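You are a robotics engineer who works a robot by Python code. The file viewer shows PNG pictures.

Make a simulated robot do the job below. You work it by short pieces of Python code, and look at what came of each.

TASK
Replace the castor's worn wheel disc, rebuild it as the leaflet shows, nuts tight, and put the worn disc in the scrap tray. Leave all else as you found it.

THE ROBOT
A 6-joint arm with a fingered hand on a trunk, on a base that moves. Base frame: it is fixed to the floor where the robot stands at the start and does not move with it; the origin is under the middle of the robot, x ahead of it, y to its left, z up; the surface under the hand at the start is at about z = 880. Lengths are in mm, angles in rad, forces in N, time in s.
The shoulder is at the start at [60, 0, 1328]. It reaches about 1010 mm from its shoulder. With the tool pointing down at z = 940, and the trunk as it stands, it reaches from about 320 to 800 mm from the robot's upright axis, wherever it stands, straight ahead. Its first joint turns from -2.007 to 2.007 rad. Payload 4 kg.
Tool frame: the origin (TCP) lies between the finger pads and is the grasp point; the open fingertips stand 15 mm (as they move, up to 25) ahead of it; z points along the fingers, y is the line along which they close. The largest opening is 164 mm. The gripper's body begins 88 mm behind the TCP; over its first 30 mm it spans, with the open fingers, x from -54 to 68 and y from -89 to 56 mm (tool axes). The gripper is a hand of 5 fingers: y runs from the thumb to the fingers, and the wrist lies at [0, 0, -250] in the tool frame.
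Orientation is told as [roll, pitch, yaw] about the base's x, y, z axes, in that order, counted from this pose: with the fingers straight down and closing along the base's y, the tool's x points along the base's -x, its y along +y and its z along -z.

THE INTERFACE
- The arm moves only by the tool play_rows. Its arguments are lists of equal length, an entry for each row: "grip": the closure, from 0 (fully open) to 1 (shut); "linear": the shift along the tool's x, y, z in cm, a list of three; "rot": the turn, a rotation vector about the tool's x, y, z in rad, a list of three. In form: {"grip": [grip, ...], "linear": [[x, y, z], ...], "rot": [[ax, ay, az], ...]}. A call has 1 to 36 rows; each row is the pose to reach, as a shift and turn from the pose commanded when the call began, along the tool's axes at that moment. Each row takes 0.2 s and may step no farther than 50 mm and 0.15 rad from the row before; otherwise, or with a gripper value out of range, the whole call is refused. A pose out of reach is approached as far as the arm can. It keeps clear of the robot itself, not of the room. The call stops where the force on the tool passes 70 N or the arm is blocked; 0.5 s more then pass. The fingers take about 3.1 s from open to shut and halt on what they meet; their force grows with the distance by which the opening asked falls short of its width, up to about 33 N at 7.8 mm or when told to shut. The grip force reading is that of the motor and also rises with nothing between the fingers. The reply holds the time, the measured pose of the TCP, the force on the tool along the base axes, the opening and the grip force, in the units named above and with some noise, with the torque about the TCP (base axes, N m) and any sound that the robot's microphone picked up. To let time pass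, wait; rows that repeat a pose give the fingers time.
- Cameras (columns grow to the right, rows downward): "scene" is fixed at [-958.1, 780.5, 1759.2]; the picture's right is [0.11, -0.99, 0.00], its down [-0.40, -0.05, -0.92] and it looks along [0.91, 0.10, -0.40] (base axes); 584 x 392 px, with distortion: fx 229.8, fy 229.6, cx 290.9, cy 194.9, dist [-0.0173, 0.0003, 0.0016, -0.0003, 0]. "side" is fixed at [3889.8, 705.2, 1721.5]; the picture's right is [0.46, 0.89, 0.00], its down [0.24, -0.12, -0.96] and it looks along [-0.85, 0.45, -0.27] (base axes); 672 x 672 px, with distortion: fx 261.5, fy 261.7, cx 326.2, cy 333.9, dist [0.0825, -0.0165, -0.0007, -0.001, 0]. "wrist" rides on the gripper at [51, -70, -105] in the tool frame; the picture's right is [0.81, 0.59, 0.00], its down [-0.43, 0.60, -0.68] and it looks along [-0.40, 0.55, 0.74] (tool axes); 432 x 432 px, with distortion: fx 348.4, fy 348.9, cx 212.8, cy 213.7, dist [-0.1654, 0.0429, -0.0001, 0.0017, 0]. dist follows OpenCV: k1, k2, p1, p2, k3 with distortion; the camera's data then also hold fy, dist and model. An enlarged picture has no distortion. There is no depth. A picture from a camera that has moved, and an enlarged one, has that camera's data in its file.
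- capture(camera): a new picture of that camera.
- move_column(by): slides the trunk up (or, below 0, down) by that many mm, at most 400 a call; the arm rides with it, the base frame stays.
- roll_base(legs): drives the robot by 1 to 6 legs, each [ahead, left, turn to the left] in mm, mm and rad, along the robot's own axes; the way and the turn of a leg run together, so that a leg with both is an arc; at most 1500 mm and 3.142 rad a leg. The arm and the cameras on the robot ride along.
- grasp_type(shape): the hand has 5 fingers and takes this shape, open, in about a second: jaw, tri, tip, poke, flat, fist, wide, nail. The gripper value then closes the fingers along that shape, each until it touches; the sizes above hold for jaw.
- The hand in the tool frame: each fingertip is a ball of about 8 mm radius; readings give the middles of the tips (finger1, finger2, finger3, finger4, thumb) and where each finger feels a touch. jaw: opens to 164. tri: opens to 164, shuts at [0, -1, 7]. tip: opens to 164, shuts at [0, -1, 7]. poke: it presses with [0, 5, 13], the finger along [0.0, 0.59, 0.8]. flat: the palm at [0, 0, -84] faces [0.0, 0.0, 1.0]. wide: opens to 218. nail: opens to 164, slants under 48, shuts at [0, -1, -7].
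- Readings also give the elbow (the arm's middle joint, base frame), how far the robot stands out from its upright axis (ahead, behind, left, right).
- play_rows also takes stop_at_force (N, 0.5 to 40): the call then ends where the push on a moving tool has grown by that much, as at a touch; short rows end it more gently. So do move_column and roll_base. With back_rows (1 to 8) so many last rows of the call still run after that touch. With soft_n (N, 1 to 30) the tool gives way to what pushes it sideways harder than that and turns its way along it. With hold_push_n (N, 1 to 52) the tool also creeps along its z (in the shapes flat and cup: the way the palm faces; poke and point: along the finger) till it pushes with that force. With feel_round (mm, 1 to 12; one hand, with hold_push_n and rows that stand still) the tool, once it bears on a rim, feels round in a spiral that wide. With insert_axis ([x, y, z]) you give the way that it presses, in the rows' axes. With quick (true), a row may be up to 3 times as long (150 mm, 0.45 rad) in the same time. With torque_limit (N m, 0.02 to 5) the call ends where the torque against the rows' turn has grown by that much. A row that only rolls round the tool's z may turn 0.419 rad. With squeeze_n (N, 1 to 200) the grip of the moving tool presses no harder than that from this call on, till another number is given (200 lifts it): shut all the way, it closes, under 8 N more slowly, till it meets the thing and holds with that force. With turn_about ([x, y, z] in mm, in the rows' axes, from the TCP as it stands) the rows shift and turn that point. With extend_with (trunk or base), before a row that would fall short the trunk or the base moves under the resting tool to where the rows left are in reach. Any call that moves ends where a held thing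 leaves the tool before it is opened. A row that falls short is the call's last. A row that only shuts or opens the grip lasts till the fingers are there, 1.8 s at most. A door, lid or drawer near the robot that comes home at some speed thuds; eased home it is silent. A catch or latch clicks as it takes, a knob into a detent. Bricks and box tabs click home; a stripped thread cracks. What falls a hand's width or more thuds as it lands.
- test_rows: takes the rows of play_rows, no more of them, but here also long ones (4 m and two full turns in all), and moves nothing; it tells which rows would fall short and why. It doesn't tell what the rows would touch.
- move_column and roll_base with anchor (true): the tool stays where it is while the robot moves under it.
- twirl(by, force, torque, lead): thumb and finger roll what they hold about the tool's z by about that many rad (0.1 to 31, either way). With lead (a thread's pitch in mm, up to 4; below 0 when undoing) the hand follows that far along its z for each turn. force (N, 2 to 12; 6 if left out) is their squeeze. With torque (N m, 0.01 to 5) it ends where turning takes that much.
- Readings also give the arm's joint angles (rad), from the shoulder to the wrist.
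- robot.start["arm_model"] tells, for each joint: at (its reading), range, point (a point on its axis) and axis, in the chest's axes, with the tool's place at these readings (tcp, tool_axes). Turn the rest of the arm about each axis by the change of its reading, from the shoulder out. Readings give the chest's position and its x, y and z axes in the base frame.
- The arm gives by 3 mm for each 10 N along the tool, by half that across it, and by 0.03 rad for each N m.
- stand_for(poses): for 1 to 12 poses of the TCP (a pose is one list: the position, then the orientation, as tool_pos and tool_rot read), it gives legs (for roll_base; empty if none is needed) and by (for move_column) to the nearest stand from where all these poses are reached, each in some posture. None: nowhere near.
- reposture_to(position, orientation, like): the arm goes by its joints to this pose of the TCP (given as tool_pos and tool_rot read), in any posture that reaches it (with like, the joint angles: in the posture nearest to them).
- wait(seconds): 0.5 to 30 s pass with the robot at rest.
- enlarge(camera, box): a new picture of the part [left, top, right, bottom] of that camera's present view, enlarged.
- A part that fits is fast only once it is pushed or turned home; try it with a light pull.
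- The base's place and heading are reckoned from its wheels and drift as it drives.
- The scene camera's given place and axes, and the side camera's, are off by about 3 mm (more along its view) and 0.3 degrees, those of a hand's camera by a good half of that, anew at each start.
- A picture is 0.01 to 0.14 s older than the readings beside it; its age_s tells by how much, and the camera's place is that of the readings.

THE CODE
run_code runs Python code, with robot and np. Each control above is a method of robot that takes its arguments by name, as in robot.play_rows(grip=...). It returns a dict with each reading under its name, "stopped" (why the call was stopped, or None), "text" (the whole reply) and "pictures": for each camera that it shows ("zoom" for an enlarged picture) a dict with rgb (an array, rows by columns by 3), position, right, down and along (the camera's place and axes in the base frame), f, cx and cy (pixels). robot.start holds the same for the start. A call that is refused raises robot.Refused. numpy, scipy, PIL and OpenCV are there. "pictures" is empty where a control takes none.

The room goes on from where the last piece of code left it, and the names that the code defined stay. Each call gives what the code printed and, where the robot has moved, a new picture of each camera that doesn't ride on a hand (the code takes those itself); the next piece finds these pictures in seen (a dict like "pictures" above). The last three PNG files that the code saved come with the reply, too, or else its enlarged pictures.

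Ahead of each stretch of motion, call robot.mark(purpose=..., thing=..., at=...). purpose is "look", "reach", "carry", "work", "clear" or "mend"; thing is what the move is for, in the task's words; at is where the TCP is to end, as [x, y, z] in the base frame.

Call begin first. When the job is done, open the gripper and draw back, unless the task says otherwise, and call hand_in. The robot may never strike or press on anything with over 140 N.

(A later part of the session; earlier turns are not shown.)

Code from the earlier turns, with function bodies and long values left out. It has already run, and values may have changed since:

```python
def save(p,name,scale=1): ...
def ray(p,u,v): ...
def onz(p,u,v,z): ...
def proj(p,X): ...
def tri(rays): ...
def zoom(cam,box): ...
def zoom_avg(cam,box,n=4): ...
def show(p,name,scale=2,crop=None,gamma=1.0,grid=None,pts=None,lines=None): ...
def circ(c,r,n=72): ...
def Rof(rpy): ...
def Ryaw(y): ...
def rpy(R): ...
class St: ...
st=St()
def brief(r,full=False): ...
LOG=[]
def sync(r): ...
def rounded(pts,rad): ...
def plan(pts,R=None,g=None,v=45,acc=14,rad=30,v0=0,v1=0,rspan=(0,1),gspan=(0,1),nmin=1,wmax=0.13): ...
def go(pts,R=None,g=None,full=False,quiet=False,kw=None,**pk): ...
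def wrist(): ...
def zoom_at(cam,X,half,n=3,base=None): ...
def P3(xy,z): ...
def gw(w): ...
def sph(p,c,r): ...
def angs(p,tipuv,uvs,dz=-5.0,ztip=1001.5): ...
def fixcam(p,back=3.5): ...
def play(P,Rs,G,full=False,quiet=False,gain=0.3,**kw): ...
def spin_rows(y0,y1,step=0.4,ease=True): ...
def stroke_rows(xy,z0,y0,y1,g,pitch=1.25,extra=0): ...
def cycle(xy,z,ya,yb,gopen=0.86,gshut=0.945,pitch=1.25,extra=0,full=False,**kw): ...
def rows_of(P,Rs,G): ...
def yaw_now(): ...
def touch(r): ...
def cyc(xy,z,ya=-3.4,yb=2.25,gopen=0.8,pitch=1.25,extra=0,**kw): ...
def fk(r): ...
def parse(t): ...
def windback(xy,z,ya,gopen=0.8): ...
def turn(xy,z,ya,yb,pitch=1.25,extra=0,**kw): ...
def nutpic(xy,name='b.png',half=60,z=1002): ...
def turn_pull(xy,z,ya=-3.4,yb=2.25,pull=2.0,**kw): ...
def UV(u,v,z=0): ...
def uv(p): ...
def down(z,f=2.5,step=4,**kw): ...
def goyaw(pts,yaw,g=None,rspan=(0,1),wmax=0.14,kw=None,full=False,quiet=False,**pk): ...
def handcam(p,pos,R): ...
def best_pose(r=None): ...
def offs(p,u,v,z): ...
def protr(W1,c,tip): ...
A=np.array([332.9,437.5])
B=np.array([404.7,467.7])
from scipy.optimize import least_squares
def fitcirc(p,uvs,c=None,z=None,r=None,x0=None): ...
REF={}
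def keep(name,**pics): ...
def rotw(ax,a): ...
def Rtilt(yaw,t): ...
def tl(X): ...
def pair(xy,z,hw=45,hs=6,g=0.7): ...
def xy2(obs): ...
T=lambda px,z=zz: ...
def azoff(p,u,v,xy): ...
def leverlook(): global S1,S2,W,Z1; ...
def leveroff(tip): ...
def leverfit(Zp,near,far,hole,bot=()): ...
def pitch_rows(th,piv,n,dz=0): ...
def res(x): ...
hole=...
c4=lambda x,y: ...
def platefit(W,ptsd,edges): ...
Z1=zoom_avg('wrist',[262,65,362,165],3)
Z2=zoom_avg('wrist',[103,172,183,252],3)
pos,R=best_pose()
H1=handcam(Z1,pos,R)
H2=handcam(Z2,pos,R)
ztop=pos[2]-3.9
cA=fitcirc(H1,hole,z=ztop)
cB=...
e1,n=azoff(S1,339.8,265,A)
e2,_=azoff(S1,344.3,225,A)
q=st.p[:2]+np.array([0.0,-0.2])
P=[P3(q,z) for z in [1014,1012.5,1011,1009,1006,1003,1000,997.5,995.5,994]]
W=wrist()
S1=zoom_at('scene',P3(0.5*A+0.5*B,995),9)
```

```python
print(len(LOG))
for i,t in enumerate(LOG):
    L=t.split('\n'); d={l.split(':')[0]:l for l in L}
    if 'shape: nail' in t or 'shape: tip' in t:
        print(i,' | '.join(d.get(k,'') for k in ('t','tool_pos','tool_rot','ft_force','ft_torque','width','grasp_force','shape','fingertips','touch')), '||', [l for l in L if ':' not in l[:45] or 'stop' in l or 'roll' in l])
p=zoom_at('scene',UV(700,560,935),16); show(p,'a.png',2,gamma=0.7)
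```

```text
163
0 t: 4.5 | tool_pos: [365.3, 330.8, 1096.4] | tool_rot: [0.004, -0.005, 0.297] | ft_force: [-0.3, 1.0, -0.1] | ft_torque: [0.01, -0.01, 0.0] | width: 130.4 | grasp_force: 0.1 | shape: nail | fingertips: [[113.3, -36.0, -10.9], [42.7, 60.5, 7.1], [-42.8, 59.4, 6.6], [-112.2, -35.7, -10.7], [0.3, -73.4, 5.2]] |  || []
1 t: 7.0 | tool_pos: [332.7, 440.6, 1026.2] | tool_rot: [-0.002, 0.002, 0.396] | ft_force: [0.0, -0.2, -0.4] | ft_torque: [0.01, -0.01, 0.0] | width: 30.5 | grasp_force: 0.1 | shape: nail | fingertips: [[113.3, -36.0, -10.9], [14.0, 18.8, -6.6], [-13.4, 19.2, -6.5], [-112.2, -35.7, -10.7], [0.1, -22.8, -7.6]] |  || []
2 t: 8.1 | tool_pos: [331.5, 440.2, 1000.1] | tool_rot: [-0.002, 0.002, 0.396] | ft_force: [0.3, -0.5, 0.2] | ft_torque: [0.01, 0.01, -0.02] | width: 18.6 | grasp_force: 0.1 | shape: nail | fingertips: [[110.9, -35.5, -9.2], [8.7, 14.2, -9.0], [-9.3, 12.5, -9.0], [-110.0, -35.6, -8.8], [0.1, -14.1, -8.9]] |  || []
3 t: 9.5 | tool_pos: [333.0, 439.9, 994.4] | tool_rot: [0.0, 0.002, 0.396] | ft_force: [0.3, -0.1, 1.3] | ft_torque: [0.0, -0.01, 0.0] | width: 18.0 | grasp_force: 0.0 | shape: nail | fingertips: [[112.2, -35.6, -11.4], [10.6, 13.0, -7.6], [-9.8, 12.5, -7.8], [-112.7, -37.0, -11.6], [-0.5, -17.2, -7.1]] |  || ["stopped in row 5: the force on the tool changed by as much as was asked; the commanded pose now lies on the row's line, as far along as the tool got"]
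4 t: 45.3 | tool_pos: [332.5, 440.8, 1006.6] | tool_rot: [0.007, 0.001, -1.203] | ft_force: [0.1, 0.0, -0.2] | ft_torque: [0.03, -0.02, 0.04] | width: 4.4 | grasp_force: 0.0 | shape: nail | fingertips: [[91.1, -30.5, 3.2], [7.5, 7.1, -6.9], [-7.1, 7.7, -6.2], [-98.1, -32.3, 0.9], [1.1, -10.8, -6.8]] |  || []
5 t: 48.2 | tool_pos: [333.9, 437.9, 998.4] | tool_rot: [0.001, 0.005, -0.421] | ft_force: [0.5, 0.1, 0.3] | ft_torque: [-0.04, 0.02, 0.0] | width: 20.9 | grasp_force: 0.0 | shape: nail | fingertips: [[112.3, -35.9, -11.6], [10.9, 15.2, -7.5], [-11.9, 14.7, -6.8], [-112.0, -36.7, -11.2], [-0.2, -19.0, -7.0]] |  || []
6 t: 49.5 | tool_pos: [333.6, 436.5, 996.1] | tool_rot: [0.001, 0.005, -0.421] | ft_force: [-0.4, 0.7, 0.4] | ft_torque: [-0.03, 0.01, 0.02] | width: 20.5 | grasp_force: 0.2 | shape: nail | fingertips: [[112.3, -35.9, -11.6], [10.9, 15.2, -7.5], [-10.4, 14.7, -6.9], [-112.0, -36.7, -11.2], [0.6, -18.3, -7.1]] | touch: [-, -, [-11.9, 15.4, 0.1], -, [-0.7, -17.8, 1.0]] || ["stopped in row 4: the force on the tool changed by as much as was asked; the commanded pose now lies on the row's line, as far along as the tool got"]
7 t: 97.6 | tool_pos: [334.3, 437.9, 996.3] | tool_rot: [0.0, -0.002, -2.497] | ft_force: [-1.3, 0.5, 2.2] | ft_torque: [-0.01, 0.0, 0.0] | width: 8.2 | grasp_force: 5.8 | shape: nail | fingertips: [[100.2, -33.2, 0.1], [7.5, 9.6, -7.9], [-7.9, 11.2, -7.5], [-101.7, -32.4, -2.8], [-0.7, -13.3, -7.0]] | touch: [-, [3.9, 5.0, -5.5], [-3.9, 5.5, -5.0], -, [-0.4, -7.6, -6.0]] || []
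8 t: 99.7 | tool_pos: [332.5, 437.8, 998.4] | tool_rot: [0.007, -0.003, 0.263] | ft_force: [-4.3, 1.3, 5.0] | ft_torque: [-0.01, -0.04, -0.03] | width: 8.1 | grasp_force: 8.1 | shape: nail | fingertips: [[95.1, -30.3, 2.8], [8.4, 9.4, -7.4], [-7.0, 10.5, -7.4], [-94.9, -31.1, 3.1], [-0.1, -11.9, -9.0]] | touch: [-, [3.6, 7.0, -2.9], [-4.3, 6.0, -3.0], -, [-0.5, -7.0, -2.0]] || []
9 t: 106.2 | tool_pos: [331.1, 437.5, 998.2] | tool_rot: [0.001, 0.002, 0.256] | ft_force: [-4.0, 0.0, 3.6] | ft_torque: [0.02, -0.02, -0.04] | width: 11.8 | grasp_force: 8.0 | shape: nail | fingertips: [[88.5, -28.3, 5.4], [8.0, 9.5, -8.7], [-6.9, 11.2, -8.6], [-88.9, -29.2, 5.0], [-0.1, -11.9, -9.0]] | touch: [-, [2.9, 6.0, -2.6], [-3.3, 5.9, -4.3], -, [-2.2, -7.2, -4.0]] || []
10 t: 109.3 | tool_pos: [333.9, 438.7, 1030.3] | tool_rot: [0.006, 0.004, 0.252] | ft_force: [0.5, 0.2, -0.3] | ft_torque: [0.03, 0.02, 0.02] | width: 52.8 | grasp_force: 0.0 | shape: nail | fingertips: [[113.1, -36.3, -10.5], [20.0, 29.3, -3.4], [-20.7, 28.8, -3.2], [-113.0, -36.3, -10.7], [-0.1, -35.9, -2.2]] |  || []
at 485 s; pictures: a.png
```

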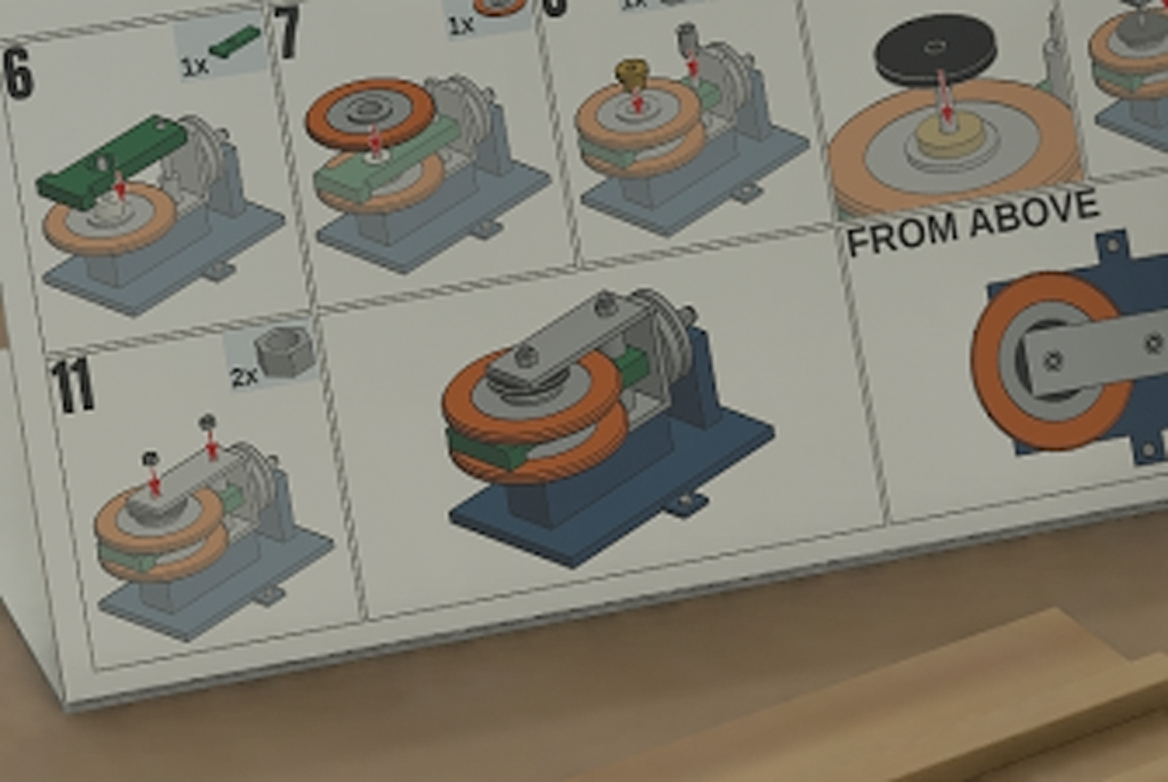

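```python
import re
for i,t in enumerate(LOG[:62]):
    L=t.split('\n'); d={l.split(':')[0]:l.split(':',1)[-1].strip() for l in L}
    ex=[l for l in L if not re.match(r'^(t|tool_pos|tool_rot|ft_force|ft_torque|width|grasp_force|shape|fingertips|touch|joint angles|elbow|joints allow.*|trunk travel.*|robot x.*|stands out|chest position|chest axes|mean force):',l)]
    print(i,d.get('t'),d.get('shape'),d.get('tool_pos'),d.get('tool_rot').split(',')[-1],'F',d.get('ft_force'),'Tz',d.get('ft_torque').split(',')[-1],'w',d.get('width'),'gf',d.get('grasp_force'),d.get('touch','')[:70],[x[:160] for x in ex])
```

```text
far along as the tool got"]
7 97.6 nail [334.3, 437.9, 996.3]  -2.497] F [-1.3, 0.5, 2.2] Tz  0.0] w 8.2 gf 5.8 [-, [3.9, 5.0, -5.5], [-3.9, 5.5, -5.0], -, [-0.4, -7.6, -6.0]] []
8 99.7 nail [332.5, 437.8, 998.4]  0.263] F [-4.3, 1.3, 5.0] Tz  -0.03] w 8.1 gf 8.1 [-, [3.6, 7.0, -2.9], [-4.3, 6.0, -3.0], -, [-0.5, -7.0, -2.0]] []
9 106.2 nail [331.1, 437.5, 998.2]  0.256] F [-4.0, 0.0, 3.6] Tz  -0.04] w 11.8 gf 8.0 [-, [2.9, 6.0, -2.6], [-3.3, 5.9, -4.3], -, [-2.2, -7.2, -4.0]] []
10 109.3 nail [333.9, 438.7, 1030.3]  0.252] F [0.5, 0.2, -0.3] Tz  0.02] w 52.8 gf 0.0  []
11 113.7 jaw [333.4, 438.3, 1028.1]  2.882] F [-0.1, 0.3, -0.6] Tz  0.01] w 26.9 gf 0.0  []
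12 115.0 jaw [333.0, 437.4, 1011.8]  2.886] F [0.8, 0.5, 3.7] Tz  -0.01] w 29.8 gf 0.1 [[18.4, -7.8, 15.1], [11.9, 16.4, 15.2], [-8.8, 19.0, 15.8], [-20.1, - []
13 115.7 jaw [332.6, 437.7, 1011.7]  2.886] F [0.2, 0.9, 4.5] Tz  -0.01] w 18.9 gf 0.1 [[14.5, -4.2, 15.5], [10.4, 12.8, 15.0], [-9.5, 14.5, 15.5], [-14.2, - []
14 116.8 jaw [332.1, 436.1, 1010.6]  2.886] F [-0.7, 1.4, 4.5] Tz  0.01] w 10.0 gf 7.5 [[6.9, -1.7, 8.2], [3.5, 6.1, 7.7], [-3.3, 5.4, 6.5], [-7.2, -1.8, 7.8 []
15 120.4 jaw [332.9, 437.3, 1015.9]  2.253] F [-2.6, 1.2, 7.8] Tz  -0.03] w 9.3 gf 7.9 [[7.8, -2.0, 11.8], [4.3, 6.9, 10.4], [-3.4, 6.2, 9.5], -, -] []
16 122.2 jaw [332.9, 437.3, 1016.1]  2.253] F [0.7, -0.3, 0.7] Tz  0.02] w 33.7 gf 0.1  []
17 125.8 jaw [334.0, 437.6, 1010.4]  2.881] F [0.7, -0.1, 0.2] Tz  -0.01] w 33.4 gf 0.1  []
18 130.4 jaw [333.4, 436.7, 1012.6]  2.254] F [-1.0, 1.6, -0.3] Tz  0.0] w 12.3 gf 6.0 [[6.4, -2.4, 5.8], -, [-4.0, 6.0, 6.3], [-6.9, -2.7, 7.2], [0.4, -7.5, []
19 135.2 jaw [333.6, 436.4, 1012.6]  2.88] F [-0.5, 0.0, 0.2] Tz  0.03] w 33.2 gf 0.1  []
20 140.2 jaw [332.4, 438.0, 1013.2]  2.257] F [0.6, -0.5, -0.2] Tz  0.03] w 8.3 gf 6.1 [[5.6, -0.3, 6.3], [3.1, 6.5, 8.0], [-6.0, 6.1, 7.2], [-7.8, -0.8, 6.9 []
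21 145.0 jaw [332.8, 437.2, 1011.8]  2.885] F [0.7, 0.3, -0.2] Tz  -0.04] w 32.6 gf 0.2  []
22 149.9 jaw [333.1, 436.5, 1015.8]  2.254] F [0.4, 0.3, -0.6] Tz  0.0] w 9.7 gf 6.3 [[6.7, -2.4, 6.8], [3.8, 6.3, 7.0], [-4.0, 7.2, 5.9], [-7.2, -2.8, 7.6 []
23 155.4 jaw [310.0, 259.5, 920.2]  0.402] F [0.5, 0.0, -0.5] Tz  -0.01] w 9.3 gf 6.1 [[5.8, -2.1, 7.5], [3.7, 4.8, 7.3], [-3.9, 7.2, 6.4], [-8.3, -2.3, 6.9 []
24 157.5 jaw [308.9, 260.5, 896.8]  0.402] F [-0.5, 0.7, 1.5] Tz  -0.02] w 9.1 gf 5.9 [[5.5, -1.8, 6.6], [3.7, 6.2, 7.7], [-4.0, 7.6, 6.8], [-6.6, -3.5, 7.1 ["stopped in row 8: the force on the tool changed by as much as was asked; the commanded pose now lies on the row's line, as far along as the tool got"]
25 159.2 jaw [310.4, 260.5, 896.1]  0.402] F [0.6, -0.4, -0.6] Tz  0.01] w 29.6 gf 0.1  []
26 163.7 jaw [407.1, 468.3, 1024.2]  -1.797] F [0.6, 0.1, 0.2] Tz  -0.01] w 29.6 gf 0.1  []
27 164.8 jaw [406.2, 468.1, 1012.1]  -1.795] F [-0.7, 0.3, 0.5] Tz  0.0] w 29.6 gf 0.0  []
28 166.1 jaw [406.2, 468.5, 1011.4]  -1.795] F [-0.4, 0.3, 1.0] Tz  -0.01] w 29.2 gf 0.1 [-, -, -, -, [1.3, -24.0, 16.7]] ["stopped in row 4: the force on the tool changed by as much as was asked; the commanded pose now lies on the row's line, as far along as the tool got"]
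29 168.2 jaw [406.2, 467.8, 1013.3]  -1.795] F [-1.7, -1.2, 6.4] Tz  -0.03] w 6.1 gf 5.4 [[7.0, -2.3, 9.7], [4.6, 3.6, 10.1], [-4.6, 4.1, 10.5], [-6.0, -2.4, 1 []
30 168.9 jaw [405.3, 468.0, 1014.3]  -1.719] F [-1.8, -1.2, 4.2] Tz  -0.03] w 6.1 gf 9.8 [[6.2, -1.5, 10.4], -, -, [-6.8, -1.1, 11.9], [0.9, -5.1, 7.7]] []
31 169.5 jaw [405.4, 468.2, 1014.4]  -1.64] F [-4.0, -1.3, 5.2] Tz  -0.03] w 5.4 gf 10.1 [[5.5, -1.2, 10.9], -, [-1.5, 5.6, 11.6], [-7.0, -2.2, 12.8], [-1.3, - []
32 170.0 jaw [405.3, 468.2, 1014.4]  -1.562] F [0.3, 2.1, 5.5] Tz  -0.05] w 5.4 gf 9.5 [[5.8, -0.8, 11.7], [3.8, 5.0, 11.3], [-1.5, 5.9, 12.4], [-7.8, -1.9,  []
33 171.8 jaw [405.6, 467.6, 1010.9]  -1.56] F [-0.2, -1.4, 3.7] Tz  0.03] w 22.2 gf 0.1 [[15.5, -6.0, 15.9], [12.2, 11.2, 15.9], [-9.8, 14.1, 15.7], -, -] []
34 173.6 jaw [405.6, 467.5, 1011.0]  -1.56] F [0.1, 0.3, 10.8] Tz  0.0] w 8.2 gf 4.9 [[5.5, -2.1, 8.3], -, [-3.2, 5.3, 8.7], [-7.6, -2.0, 12.4], [0.5, -7.5 []
35 174.7 jaw [405.5, 467.3, 1010.6]  -1.357] F [1.2, 0.6, 14.9] Tz  -0.02] w 8.7 gf 11.9 [[5.8, -0.9, 10.2], [2.0, 4.2, 8.9], [-3.7, 4.7, 10.9], [-8.0, -3.4, 1 []
36 177.9 jaw [403.3, 466.7, 1011.0]  2.151] F [-4.5, -2.6, 7.5] Tz  -0.03] w 7.7 gf 6.3 [[6.6, -2.8, 11.4], [1.8, 5.8, 11.1], [-5.8, 4.8, 13.1], [-7.4, -3.6,  []
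37 183.1 jaw [405.8, 468.2, 1011.1]  2.831] F [-0.8, -0.3, 1.1] Tz  0.0] w 33.1 gf 0.0 [-, -, [-15.3, 17.1, 16.0], -, -] []
38 189.2 jaw [403.9, 469.3, 1014.6]  2.148] F [-0.8, -1.5, 6.4] Tz  -0.02] w 5.0 gf 6.3 [-, [2.9, 7.5, 11.4], [-3.8, 4.6, 11.1], -, -] []
39 194.0 jaw [404.8, 465.7, 1011.6]  2.829] F [0.1, 0.0, 0.7] Tz  -0.01] w 31.6 gf 0.0  []
40 200.1 jaw [403.9, 466.9, 1017.3]  2.153] F [-3.4, -0.1, 5.2] Tz  0.0] w 6.5 gf 6.0 [[6.0, -2.5, 11.2], -, [-3.9, 4.4, 10.9], [-5.7, -2.3, 10.1], -] []
41 204.8 jaw [405.6, 467.7, 1010.2]  2.831] F [0.7, -1.0, 1.8] Tz  0.01] w 32.8 gf 0.0 [-, -, [-14.1, 18.6, 16.8], -, -] []
42 209.7 jaw [404.7, 469.2, 1013.8]  2.156] F [-3.3, 3.8, 4.2] Tz  0.0] w 14.2 gf 4.7 [-, [4.8, 6.5, 7.9], [-4.7, 6.3, 7.7], [-6.1, -0.7, 6.8], [-0.4, -5.6, []
43 215.0 jaw [406.6, 462.9, 1010.5]  2.837] F [4.8, -9.0, -0.9] Tz  0.26] w 33.2 gf 0.0 [-, -, [-6.4, 26.1, 16.1], -, [-0.3, -25.8, 16.2]] []
44 216.3 jaw [404.9, 464.7, 1011.2]  2.839] F [0.6, -11.3, 1.8] Tz  0.19] w 28.1 gf 5.0 [-, -, [-4.8, 25.6, 15.4], [-8.3, -3.6, 7.6], [0.2, -10.6, 7.1]] []
45 217.4 jaw [404.5, 468.2, 1020.5]  2.837] F [-0.5, 0.2, -0.4] Tz  -0.02] w 31.8 gf 0.1  []
46 218.9 jaw [405.2, 467.3, 1011.9]  2.837] F [-0.6, 0.1, -0.4] Tz  0.02] w 25.3 gf 0.0  []
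47 223.1 jaw [405.0, 468.0, 1013.3]  2.153] F [-3.3, 0.3, 1.4] Tz  0.03] w 9.4 gf 6.0 [[6.7, -2.6, 7.1], [5.3, 5.7, 6.9], [-2.3, 7.1, 7.3], [-7.1, -1.5, 7.4 []
48 227.6 jaw [404.4, 467.6, 1012.0]  2.833] F [-0.5, 0.0, -0.4] Tz  0.04] w 24.5 gf 0.0  []
49 232.1 jaw [405.2, 466.8, 1016.5]  2.154] F [1.2, 1.1, -0.8] Tz  -0.01] w 8.4 gf 6.0 [[5.7, -2.6, 7.3], [3.4, 7.2, 6.3], [-6.5, 4.1, 8.2], [-7.8, -2.9, 8.7 []
50 236.2 jaw [369.3, 273.6, 903.8]  0.406] F [0.2, 0.6, -0.7] Tz  -0.02] w 8.5 gf 5.8 [[6.4, -3.4, 6.7], [2.8, 6.0, 6.7], [-6.5, 4.9, 7.1], [-7.4, -2.4, 6.8 []
51 237.7 jaw [370.8, 272.0, 895.2]  0.406] F [-0.3, 0.2, 0.3] Tz  -0.01] w 9.3 gf 6.0 [[6.3, -3.5, 8.2], [3.4, 5.3, 7.3], [-5.2, 5.4, 6.7], [-6.6, -1.6, 7.8 ["stopped in row 5: the force on the tool changed by as much as was asked; the commanded pose now lies on the row's line, as far along as the tool got"]
52 239.3 jaw [369.4, 272.3, 897.1]  0.406] F [0.0, 0.1, -0.3] Tz  0.02] w 29.0 gf 0.0  []
53 241.1 jaw [360.8, 291.4, 1041.5]  0.406] F [-0.5, 0.3, 0.7] Tz  0.0] w 73.6 gf 0.0  []
54 244.7 tri [373.5, 459.3, 1031.4]  0.397] F [-0.2, 0.1, 0.3] Tz  0.01] w 66.0 gf 3.4  []
55 246.0 tri [371.0, 457.5, 999.6]  0.397] F [0.5, -0.1, -0.9] Tz  0.04] w 61.2 gf 0.1  []
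56 247.5 tri [372.4, 457.6, 998.7]  0.397] F [0.2, -0.8, 1.0] Tz  -0.01] w 48.0 gf 11.8 [-, [17.0, 18.9, 6.9], [-17.1, 18.3, 6.6], -, [-0.1, -25.1, 6.2]] []
57 249.0 tri [372.9, 457.6, 1020.8]  0.397] F [0.3, -0.1, -2.2] Tz  0.02] w 46.6 gf 11.5 [-, [16.7, 17.6, 5.8], [-17.0, 18.2, 5.5], -, [0.1, -26.7, 6.0]] []
58 255.1 tri [355.4, 621.0, 928.0]  -2.507] F [0.8, -0.3, -2.1] Tz  -0.03] w 46.6 gf 11.5 [-, [18.2, 17.5, 6.3], [-18.0, 17.6, 6.5], -, [0.9, -25.4, 5.3]] []
59 256.1 tri [353.6, 620.9, 910.9]  -2.507] F [-0.9, 0.4, -2.1] Tz  0.01] w 46.6 gf 12.1 [-, [18.6, 17.9, 5.9], [-18.2, 17.7, 5.9], -, [0.2, -25.5, 5.9]] []
60 257.4 tri [354.2, 622.1, 905.4]  -2.507] F [1.1, -1.4, -0.3] Tz  0.0] w 47.0 gf 11.7 [-, [17.8, 18.6, 6.0], [-18.5, 17.9, 6.7], -, [-0.6, -25.9, 6.2]] ["stopped in row 4: the force on the tool changed by as much as was asked; the commanded pose now lies on the row's line, as far along as the tool got"]
61 258.9 tri [354.3, 622.2, 905.2]  -2.507] F [0.1, 0.1, 0.4] Tz  -0.05] w 60.4 gf 0.1  []
at 485 s; pictures: none, as the robot has not moved
```

```python
robot.mark(purpose='clear',thing='top plate',at=P3(st.p,1040).tolist())
r=play([st.p.copy()]*2,[st.R]*2,[gw(62)]*2,gain=0)
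print(r['fingertips'])
r=go([P3(st.p,1040)],None,None,v=24,acc=10)
r=robot.grasp_type(shape='nail'); st.last=r; st.g=0
N2=np.array([369.8,272.1]); N1=np.array([309.6,260.4])
robot.mark(purpose='reach',thing='first nut',at=P3(N2,882).tolist())
P,Rs,G=plan([P3(N2,1040),P3(N2,905)],Ryaw(0.28),gw(25),v=28,acc=9,rad=55,rspan=(0.1,0.8))
r=play(P,Rs,[gw(25)]*len(P),full=True)
W=wrist(); show(fixcam(W),'a.png',2,gamma=0.7,grid=50,pts=[P3(N2,884.5)])
W1=zoom_at('wrist',P3(N2,884),40,base=W); show(fixcam(W1),'b.png',2,gamma=0.7,grid=50)
S1=zoom_at('scene',P3([350,350],930),24); show(S1,'c.png',2,gamma=0.7)
```

```text
t 487.0 pos [370.9, 461.2, 997.8] rot [-0.002, 0.0, 0.382] F [1.1, 0.2, 0.5] T [0.01, -0.01, 0.0] w 61.8 gf 0.0 stop None
[[108.1, -35.0, -5.0], [23.3, 31.5, 6.0], [-22.9, 31.5, 6.2], [-108.1, -35.1, -5.8], [-0.9, -38.8, 7.2]]
t 488.5 pos [373.3, 460.2, 1040.0] rot [-0.002, 0.0, 0.382] F [0.2, 0.3, 0.1] T [-0.02, 0.05, -0.03] w 61.8 gf 0.1 stop None
t: 492.6
tool_pos: [370.9, 272.7, 904.1]
tool_rot: [0.005, -0.003, 0.281]
ft_force: [-0.4, -0.8, -0.2]
ft_torque: [-0.01, 0.03, -0.03]
width: 26.0
grasp_force: 0.1
shape: nail
fingertips: [[108.6, -35.1, -6.5], [9.5, 14.6, -8.9], [-9.9, 13.4, -8.7], [-108.3, -35.3, -7.0], [0.5, -18.4, -10.1]]
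joint angles: [-0.714, 0.812, 0.0, 2.11, 0.019, 0.213, -1.155]
elbow: [273.8, 183.8, 1543.0]
joints allow a turn about the tool's z of: [4.189, -1.92]
trunk travel left (down, up): [-856.0, 134.0]
robot x, y, heading: [2.8, -1.3, 0.004]
stands out: [496.0, 308.0, 343.0, 308.0]
chest position: [1.2, 2.4, 1327.8]
chest axes: [[1.0, 0.0, -0.0011], [0.0, 1.0, -0.0021], [0.0011, 0.0021, 1.0]]
at 493 s; pictures: scene, side, a.png, b.png, c.png
```

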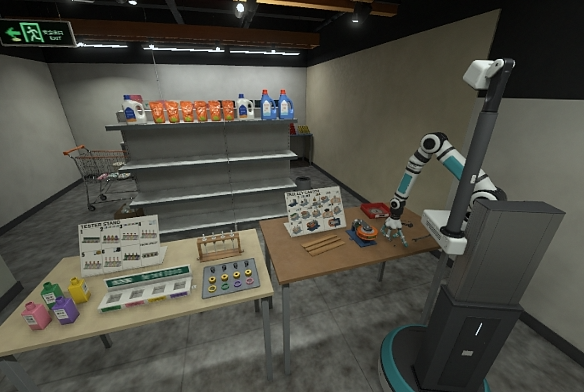

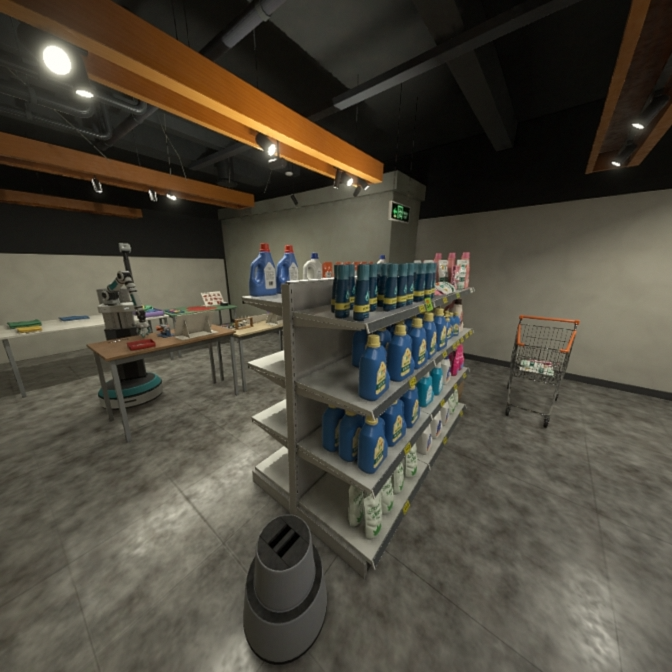

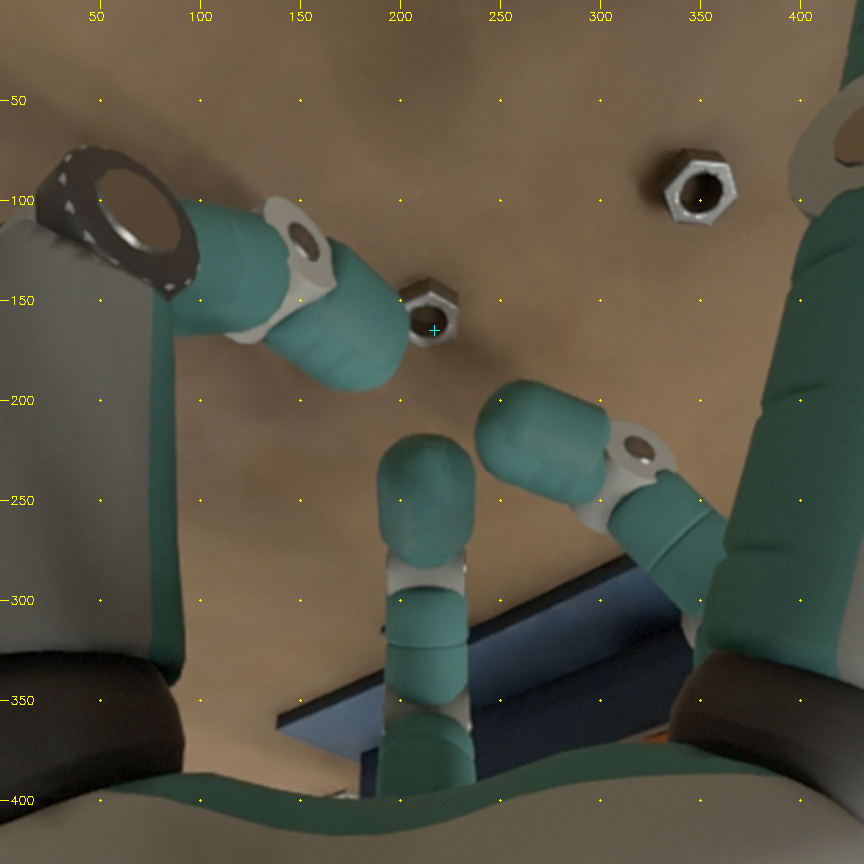

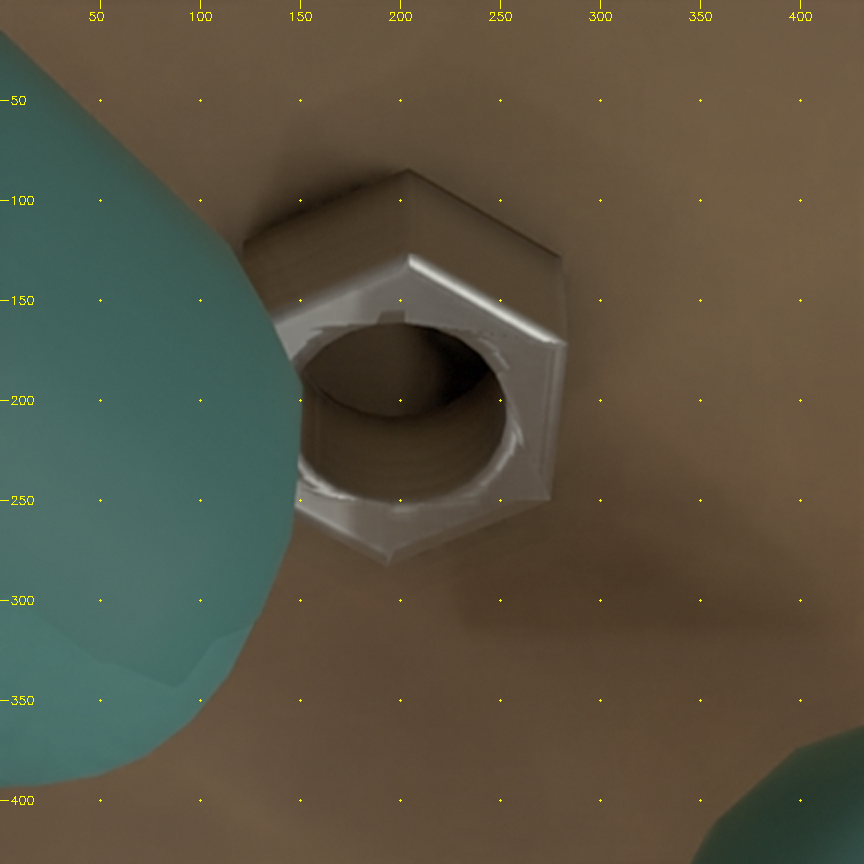

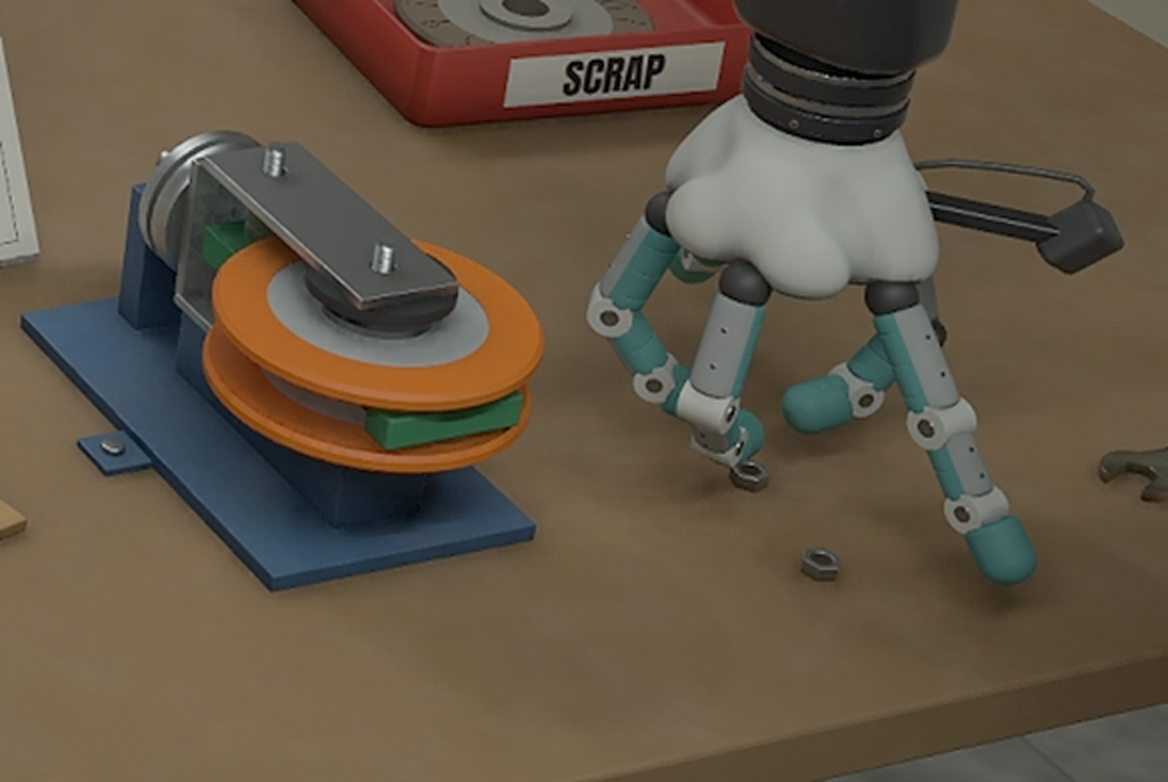

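```python
pos,R=best_pose(); H=handcam(W1,pos,R)
def hexfit(H,corners,z):
    Q=np.array([onz(H,*c_,z)[:2] for c_ in corners])
    def res(x):
        d=Q-x[:2]; a=np.arctan2(d[:,1],d[:,0]); k=np.round((a-x[2])/(np.pi/3))
        return (d-x[3]*np.c_[np.cos(x[2]+k*np.pi/3),np.sin(x[2]+k*np.pi/3)]).ravel()
    best=None
    c0=Q.mean(0)
    for a0 in np.arange(0,1.05,0.2):
        for dc in [(0,0),(3,0),(-3,0),(0,3),(0,-3)]:
            s=least_squares(res,[*(c0+dc),a0,7.5],bounds=([-1e4,-1e4,-10,6.5],[1e4,1e4,10,8.5]))
            if best is None or s.cost<best.cost: best=s
    x=best.x; return x[:2],x[2]%(np.pi/3),x[3],np.abs(best.fun).max()
c,a,rr,err=hexfit(H,[(205,127),(283,171),(275,249),(194,282)],884.5); print(c,np.degrees(a),rr,err,pos,c-pos[:2])
print('yaw for thumb on a flat', [round((a+k*np.pi/3),3) for k in range(-2,2)])
W2=zoom_avg('wrist',[315,60,385,130],2); H2=handcam(W2,pos,R); show(W2,'a.png',2,gamma=0.7,grid=50)
```

```text
[369.72007617 270.64178226] 6.909624677418458 7.599392440010768 0.055145895591214744 [370.79278545 272.14831799 904.57817052] [-1.07270928 -1.50653573]
yaw for thumb on a flat [np.float64(-1.974), np.float64(-0.927), np.float64(0.121), np.float64(1.168)]
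at 493 s; pictures: a.png
```

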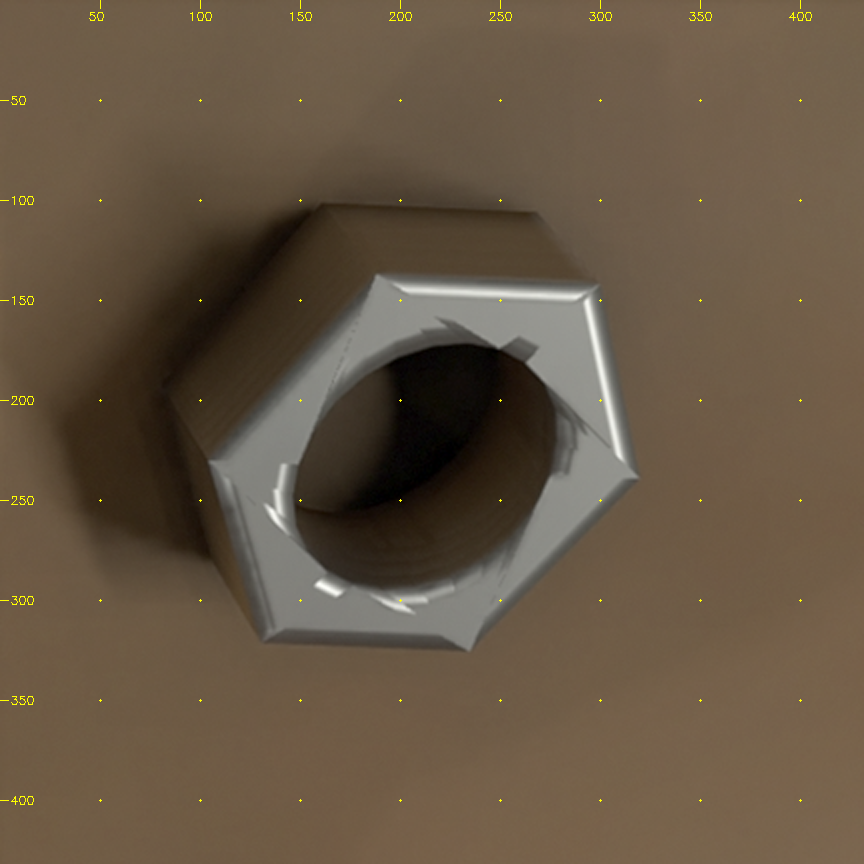

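```python
c1,a1,rr,err=hexfit(H2,[(188,137),(299,142),(319,238),(235,325),(131,321),(104,231)],884.5); print('N1',c1,np.degrees(a1),rr,err)
q=st.p[:2]+np.array([-1.0,-0.5])
zs=[899,893,888,885,882.5,880.5,879]
Rs=[Ryaw(y) for y in [0.23,0.17,0.125,0.121,0.121,0.121,0.121]]
r=play([P3(q,z) for z in zs],Rs,[st.g]*len(zs),stop_at_force=3)
print(r['fingertips'],r.get('touch'))
Wa=wrist(); show(Wa,'a.png',2,gamma=0.7,grid=50)
```

```text
N1 [308.77868756 259.74271835] 37.979307544672224 7.6187798576105115 0.040150467043138516
t 494.7 pos [368.0, 272.6, 880.4] rot [0.001, 0.004, 0.121] F [0.1, -0.1, 0.9] T [0.0, -0.02, 0.02] w 24.8 gf 0.2 stop stopped in row 7: the force on the tool changed by as much as was asked; the commanded pose now lies on the row's line, as far along as the tool got
[[112.5, -35.7, -11.0], [12.6, 16.6, -8.8], [-12.0, 15.0, -8.2], [-112.5, -37.1, -10.9], [-0.2, -19.5, -8.1]] [None, [12.6, 15.7, -0.2], None, None, None]
at 495 s; pictures: scene, side, a.png
```

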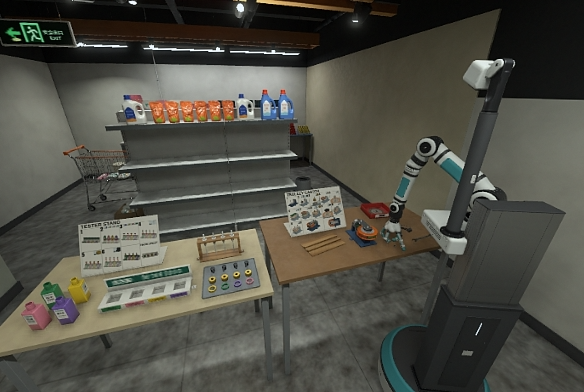

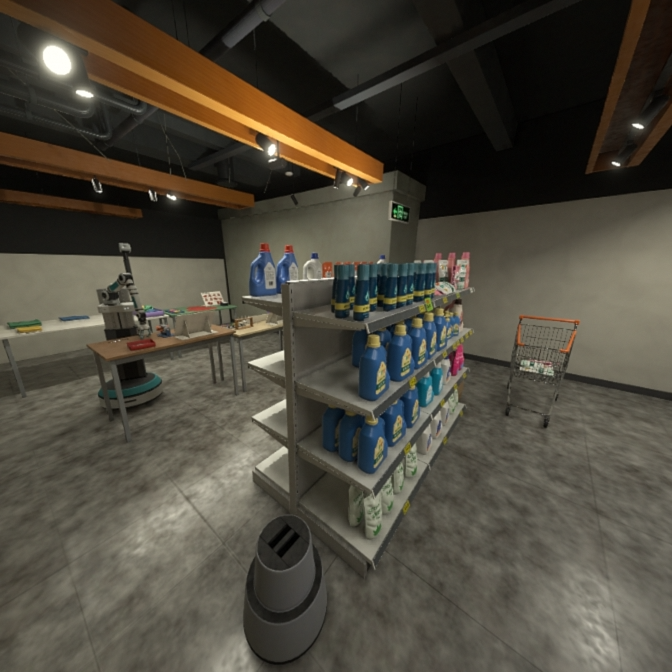

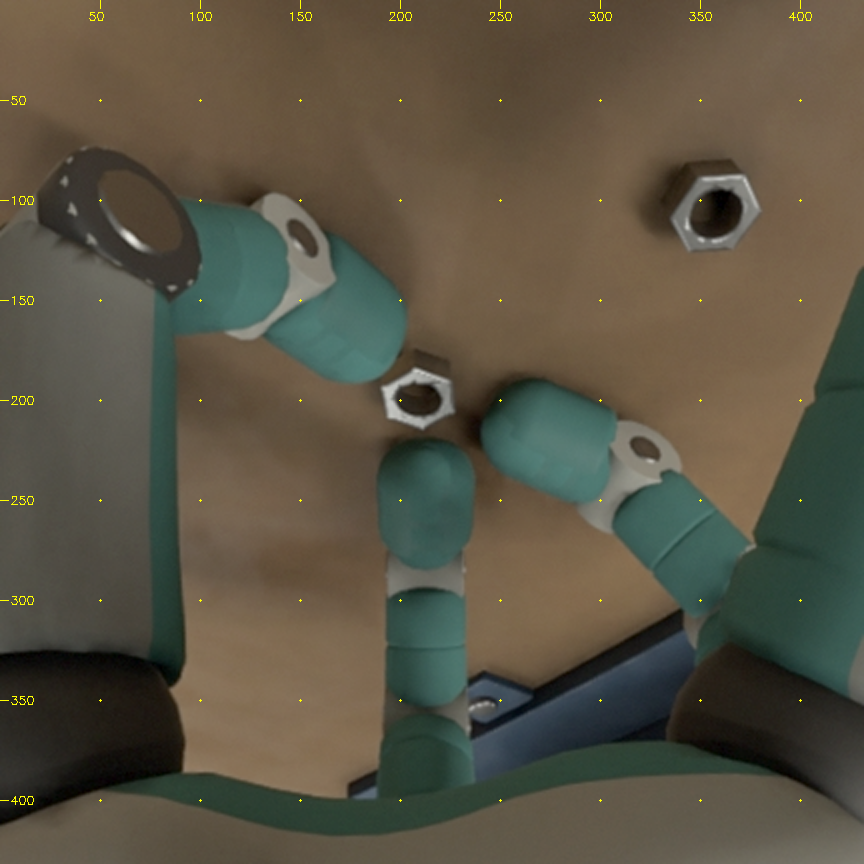

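```python
print(offs(Wa,209.3,199,884.5))
r=play([st.p.copy()],[st.R],[1.0],squeeze_n=5,hold_push_n=3,full=True)
if 6<r['width']<17 and r['grasp_force']>2:
    robot.mark(purpose='carry',thing='first nut',at=[333,436.5,1002])
    z0=st.p[2]
    r=play([P3(st.p,z0+d) for d in (5,13,21,29)],[st.R]*4,[1.0]*4,full=True)
W=wrist(); show(W,'a.png',2,gamma=0.7,grid=50)
W1=zoom_avg('wrist',[172,160,252,240],3); show(W1,'b.png',2,gamma=0.7,grid=50)
S1=zoom_at('scene',st.p,7); show(S1,'c.png',2,gamma=0.7)
```

```text
[ 0.86 -1.24]
t: 495.8
tool_pos: [368.0, 272.5, 879.9]
tool_rot: [-0.001, 0.004, 0.121]
ft_force: [-0.4, 0.1, 1.3]
ft_torque: [0.03, 0.04, 0.01]
width: 12.2
grasp_force: 5.0
shape: nail
fingertips: [[111.6, -35.8, -9.8], [8.4, 10.0, -8.4], [-7.8, 11.1, -7.9], [-111.0, -35.8, -8.6], [-0.9, -13.4, -7.5]]
touch: [-, [3.0, 5.9, -5.5], [-4.0, 6.9, -6.3], -, [-0.2, -8.0, -5.9]]
joint angles: [-0.717, 0.885, 0.0, 2.073, 0.017, 0.183, -0.991]
elbow: [281.9, 195.9, 1521.4]
joints allow a turn about the tool's z of: [4.014, -2.094]
trunk travel left (down, up): [-856.0, 134.0]
robot x, y, heading: [2.8, -1.3, 0.004]
stands out: [496.0, 308.0, 337.0, 308.0]
chest position: [1.2, 2.5, 1327.8]
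chest axes: [[1.0, 0.0, -0.0011], [0.0, 1.0, -0.0022], [0.0011, 0.0022, 1.0]]
t: 497.1
tool_pos: [369.5, 272.2, 907.0]
tool_rot: [-0.001, 0.004, 0.121]
ft_force: [-0.6, 0.6, -1.4]
ft_torque: [0.0, 0.0, -0.01]
width: 10.7
grasp_force: 4.5
shape: nail
fingertips: [[94.2, -30.1, 2.7], [7.3, 9.8, -8.4], [-8.2, 10.4, -8.2], [-100.5, -32.3, -0.7], [-0.9, -13.4, -7.5]]
touch: [-, [1.8, 6.6, -2.0], [-3.7, 6.0, -1.8], -, [-1.8, -6.4, -2.0]]
joint angles: [-0.721, 0.805, 0.0, 2.114, 0.014, 0.223, -0.984]
elbow: [270.5, 185.1, 1544.1]
joints allow a turn about the tool's z of: [4.014, -2.094]
trunk travel left (down, up): [-856.0, 134.0]
robot x, y, heading: [2.8, -1.3, 0.004]
stands out: [483.0, 308.0, 337.0, 308.0]
chest position: [1.1, 2.4, 1327.8]
chest axes: [[1.0, 0.0, -0.0011], [0.0, 1.0, -0.0021], [0.0011, 0.0021, 1.0]]
at 497 s; pictures: scene, side, a.png, b.png, c.png
```

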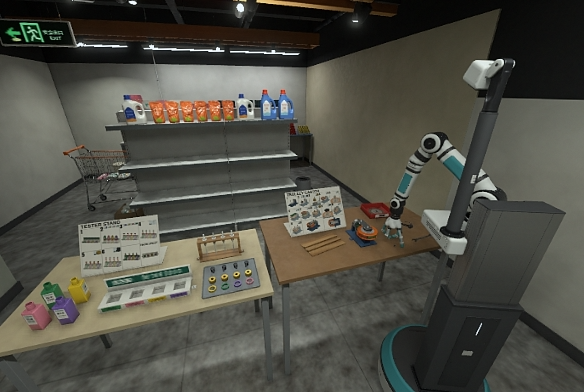

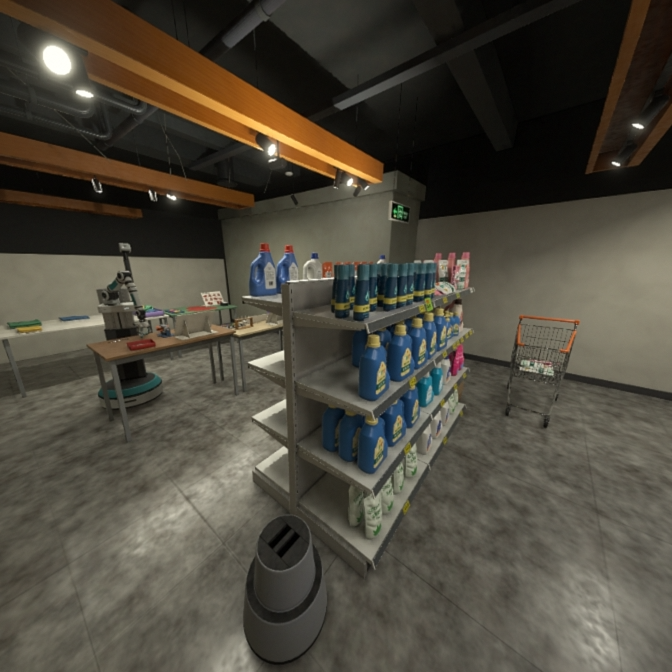

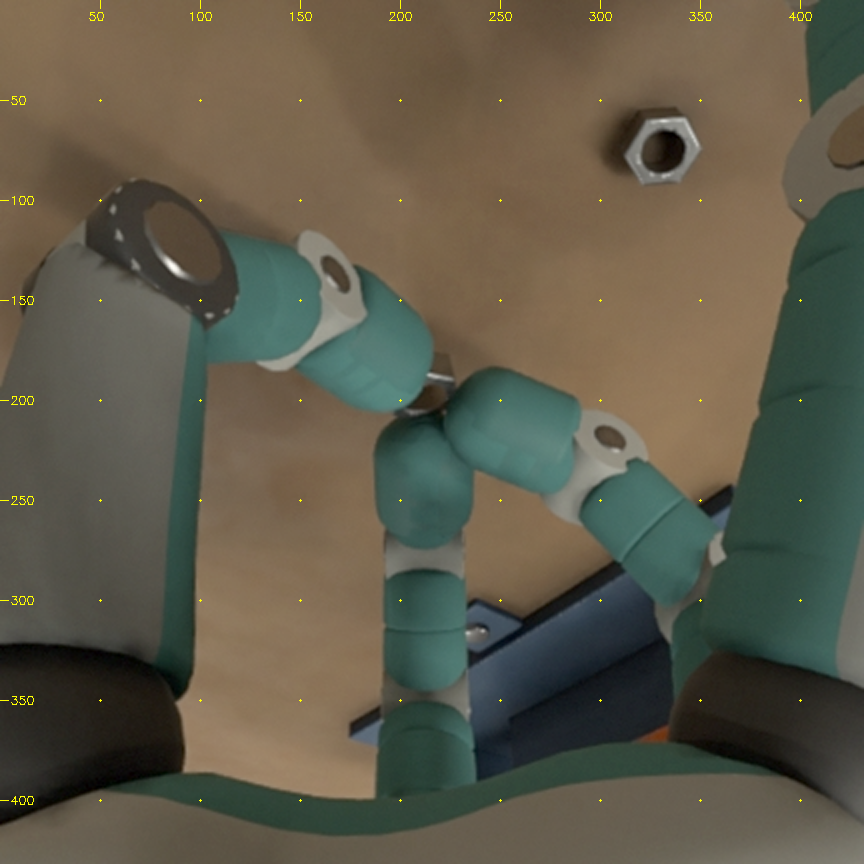

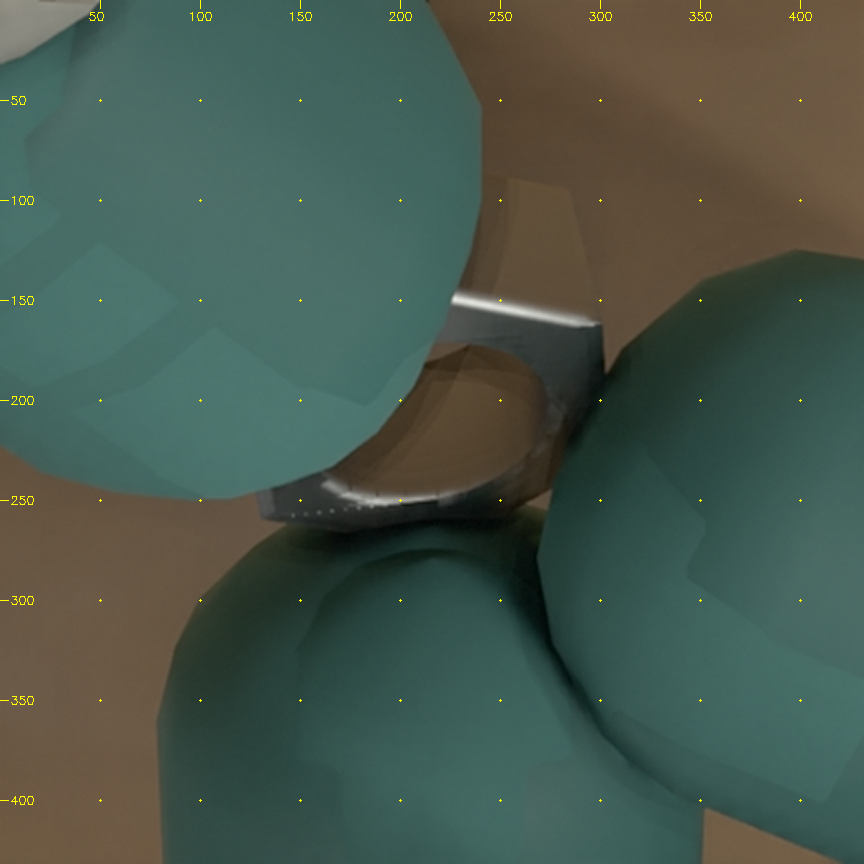

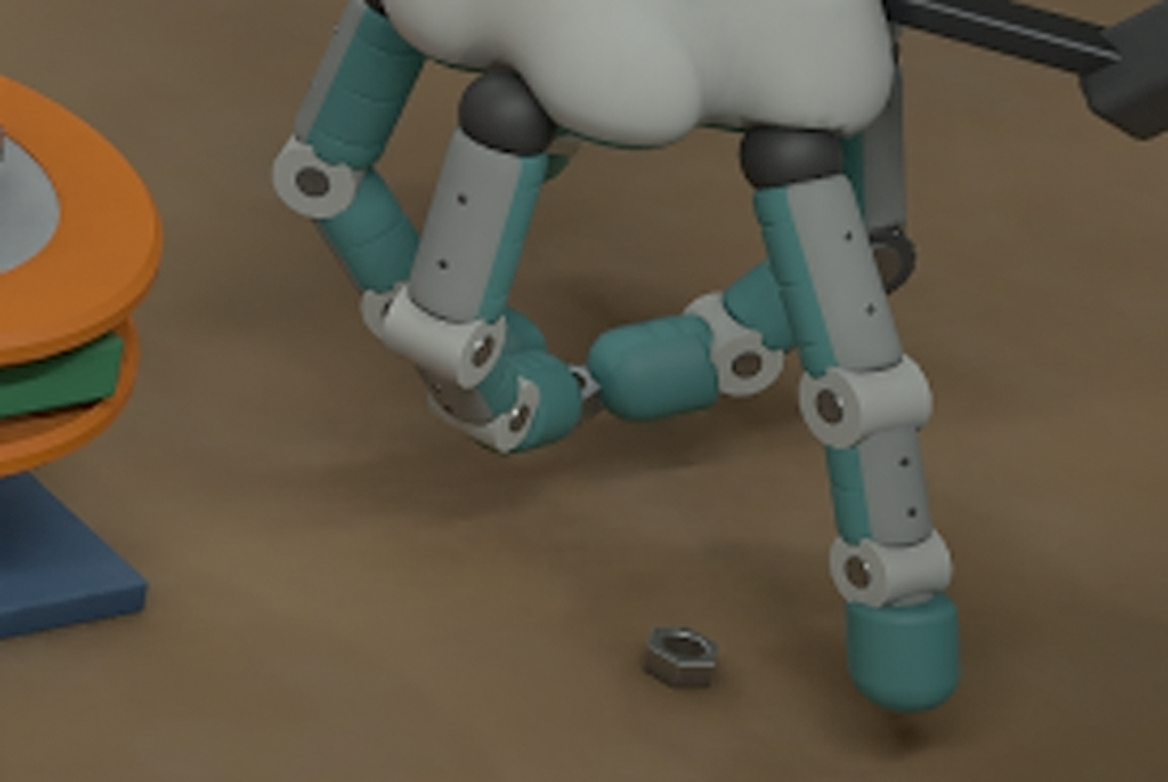

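```python
W1=zoom_avg('wrist',[177,160,249,232],5); show(W1,'a.png',3,gamma=0.55,grid=25)
S1=zoom_at('scene',st.p,5); show(S1,'b.png',6,gamma=0.6,crop=[230,150,360,240])
S2=zoom_at('side',st.p,6); show(S2,'c.png',8,gamma=0.6,crop=[280,290,400,380])
r=robot.wait(seconds=0.5) if False else None
```

```text
at 497 s; pictures: a.png, b.png, c.png
```

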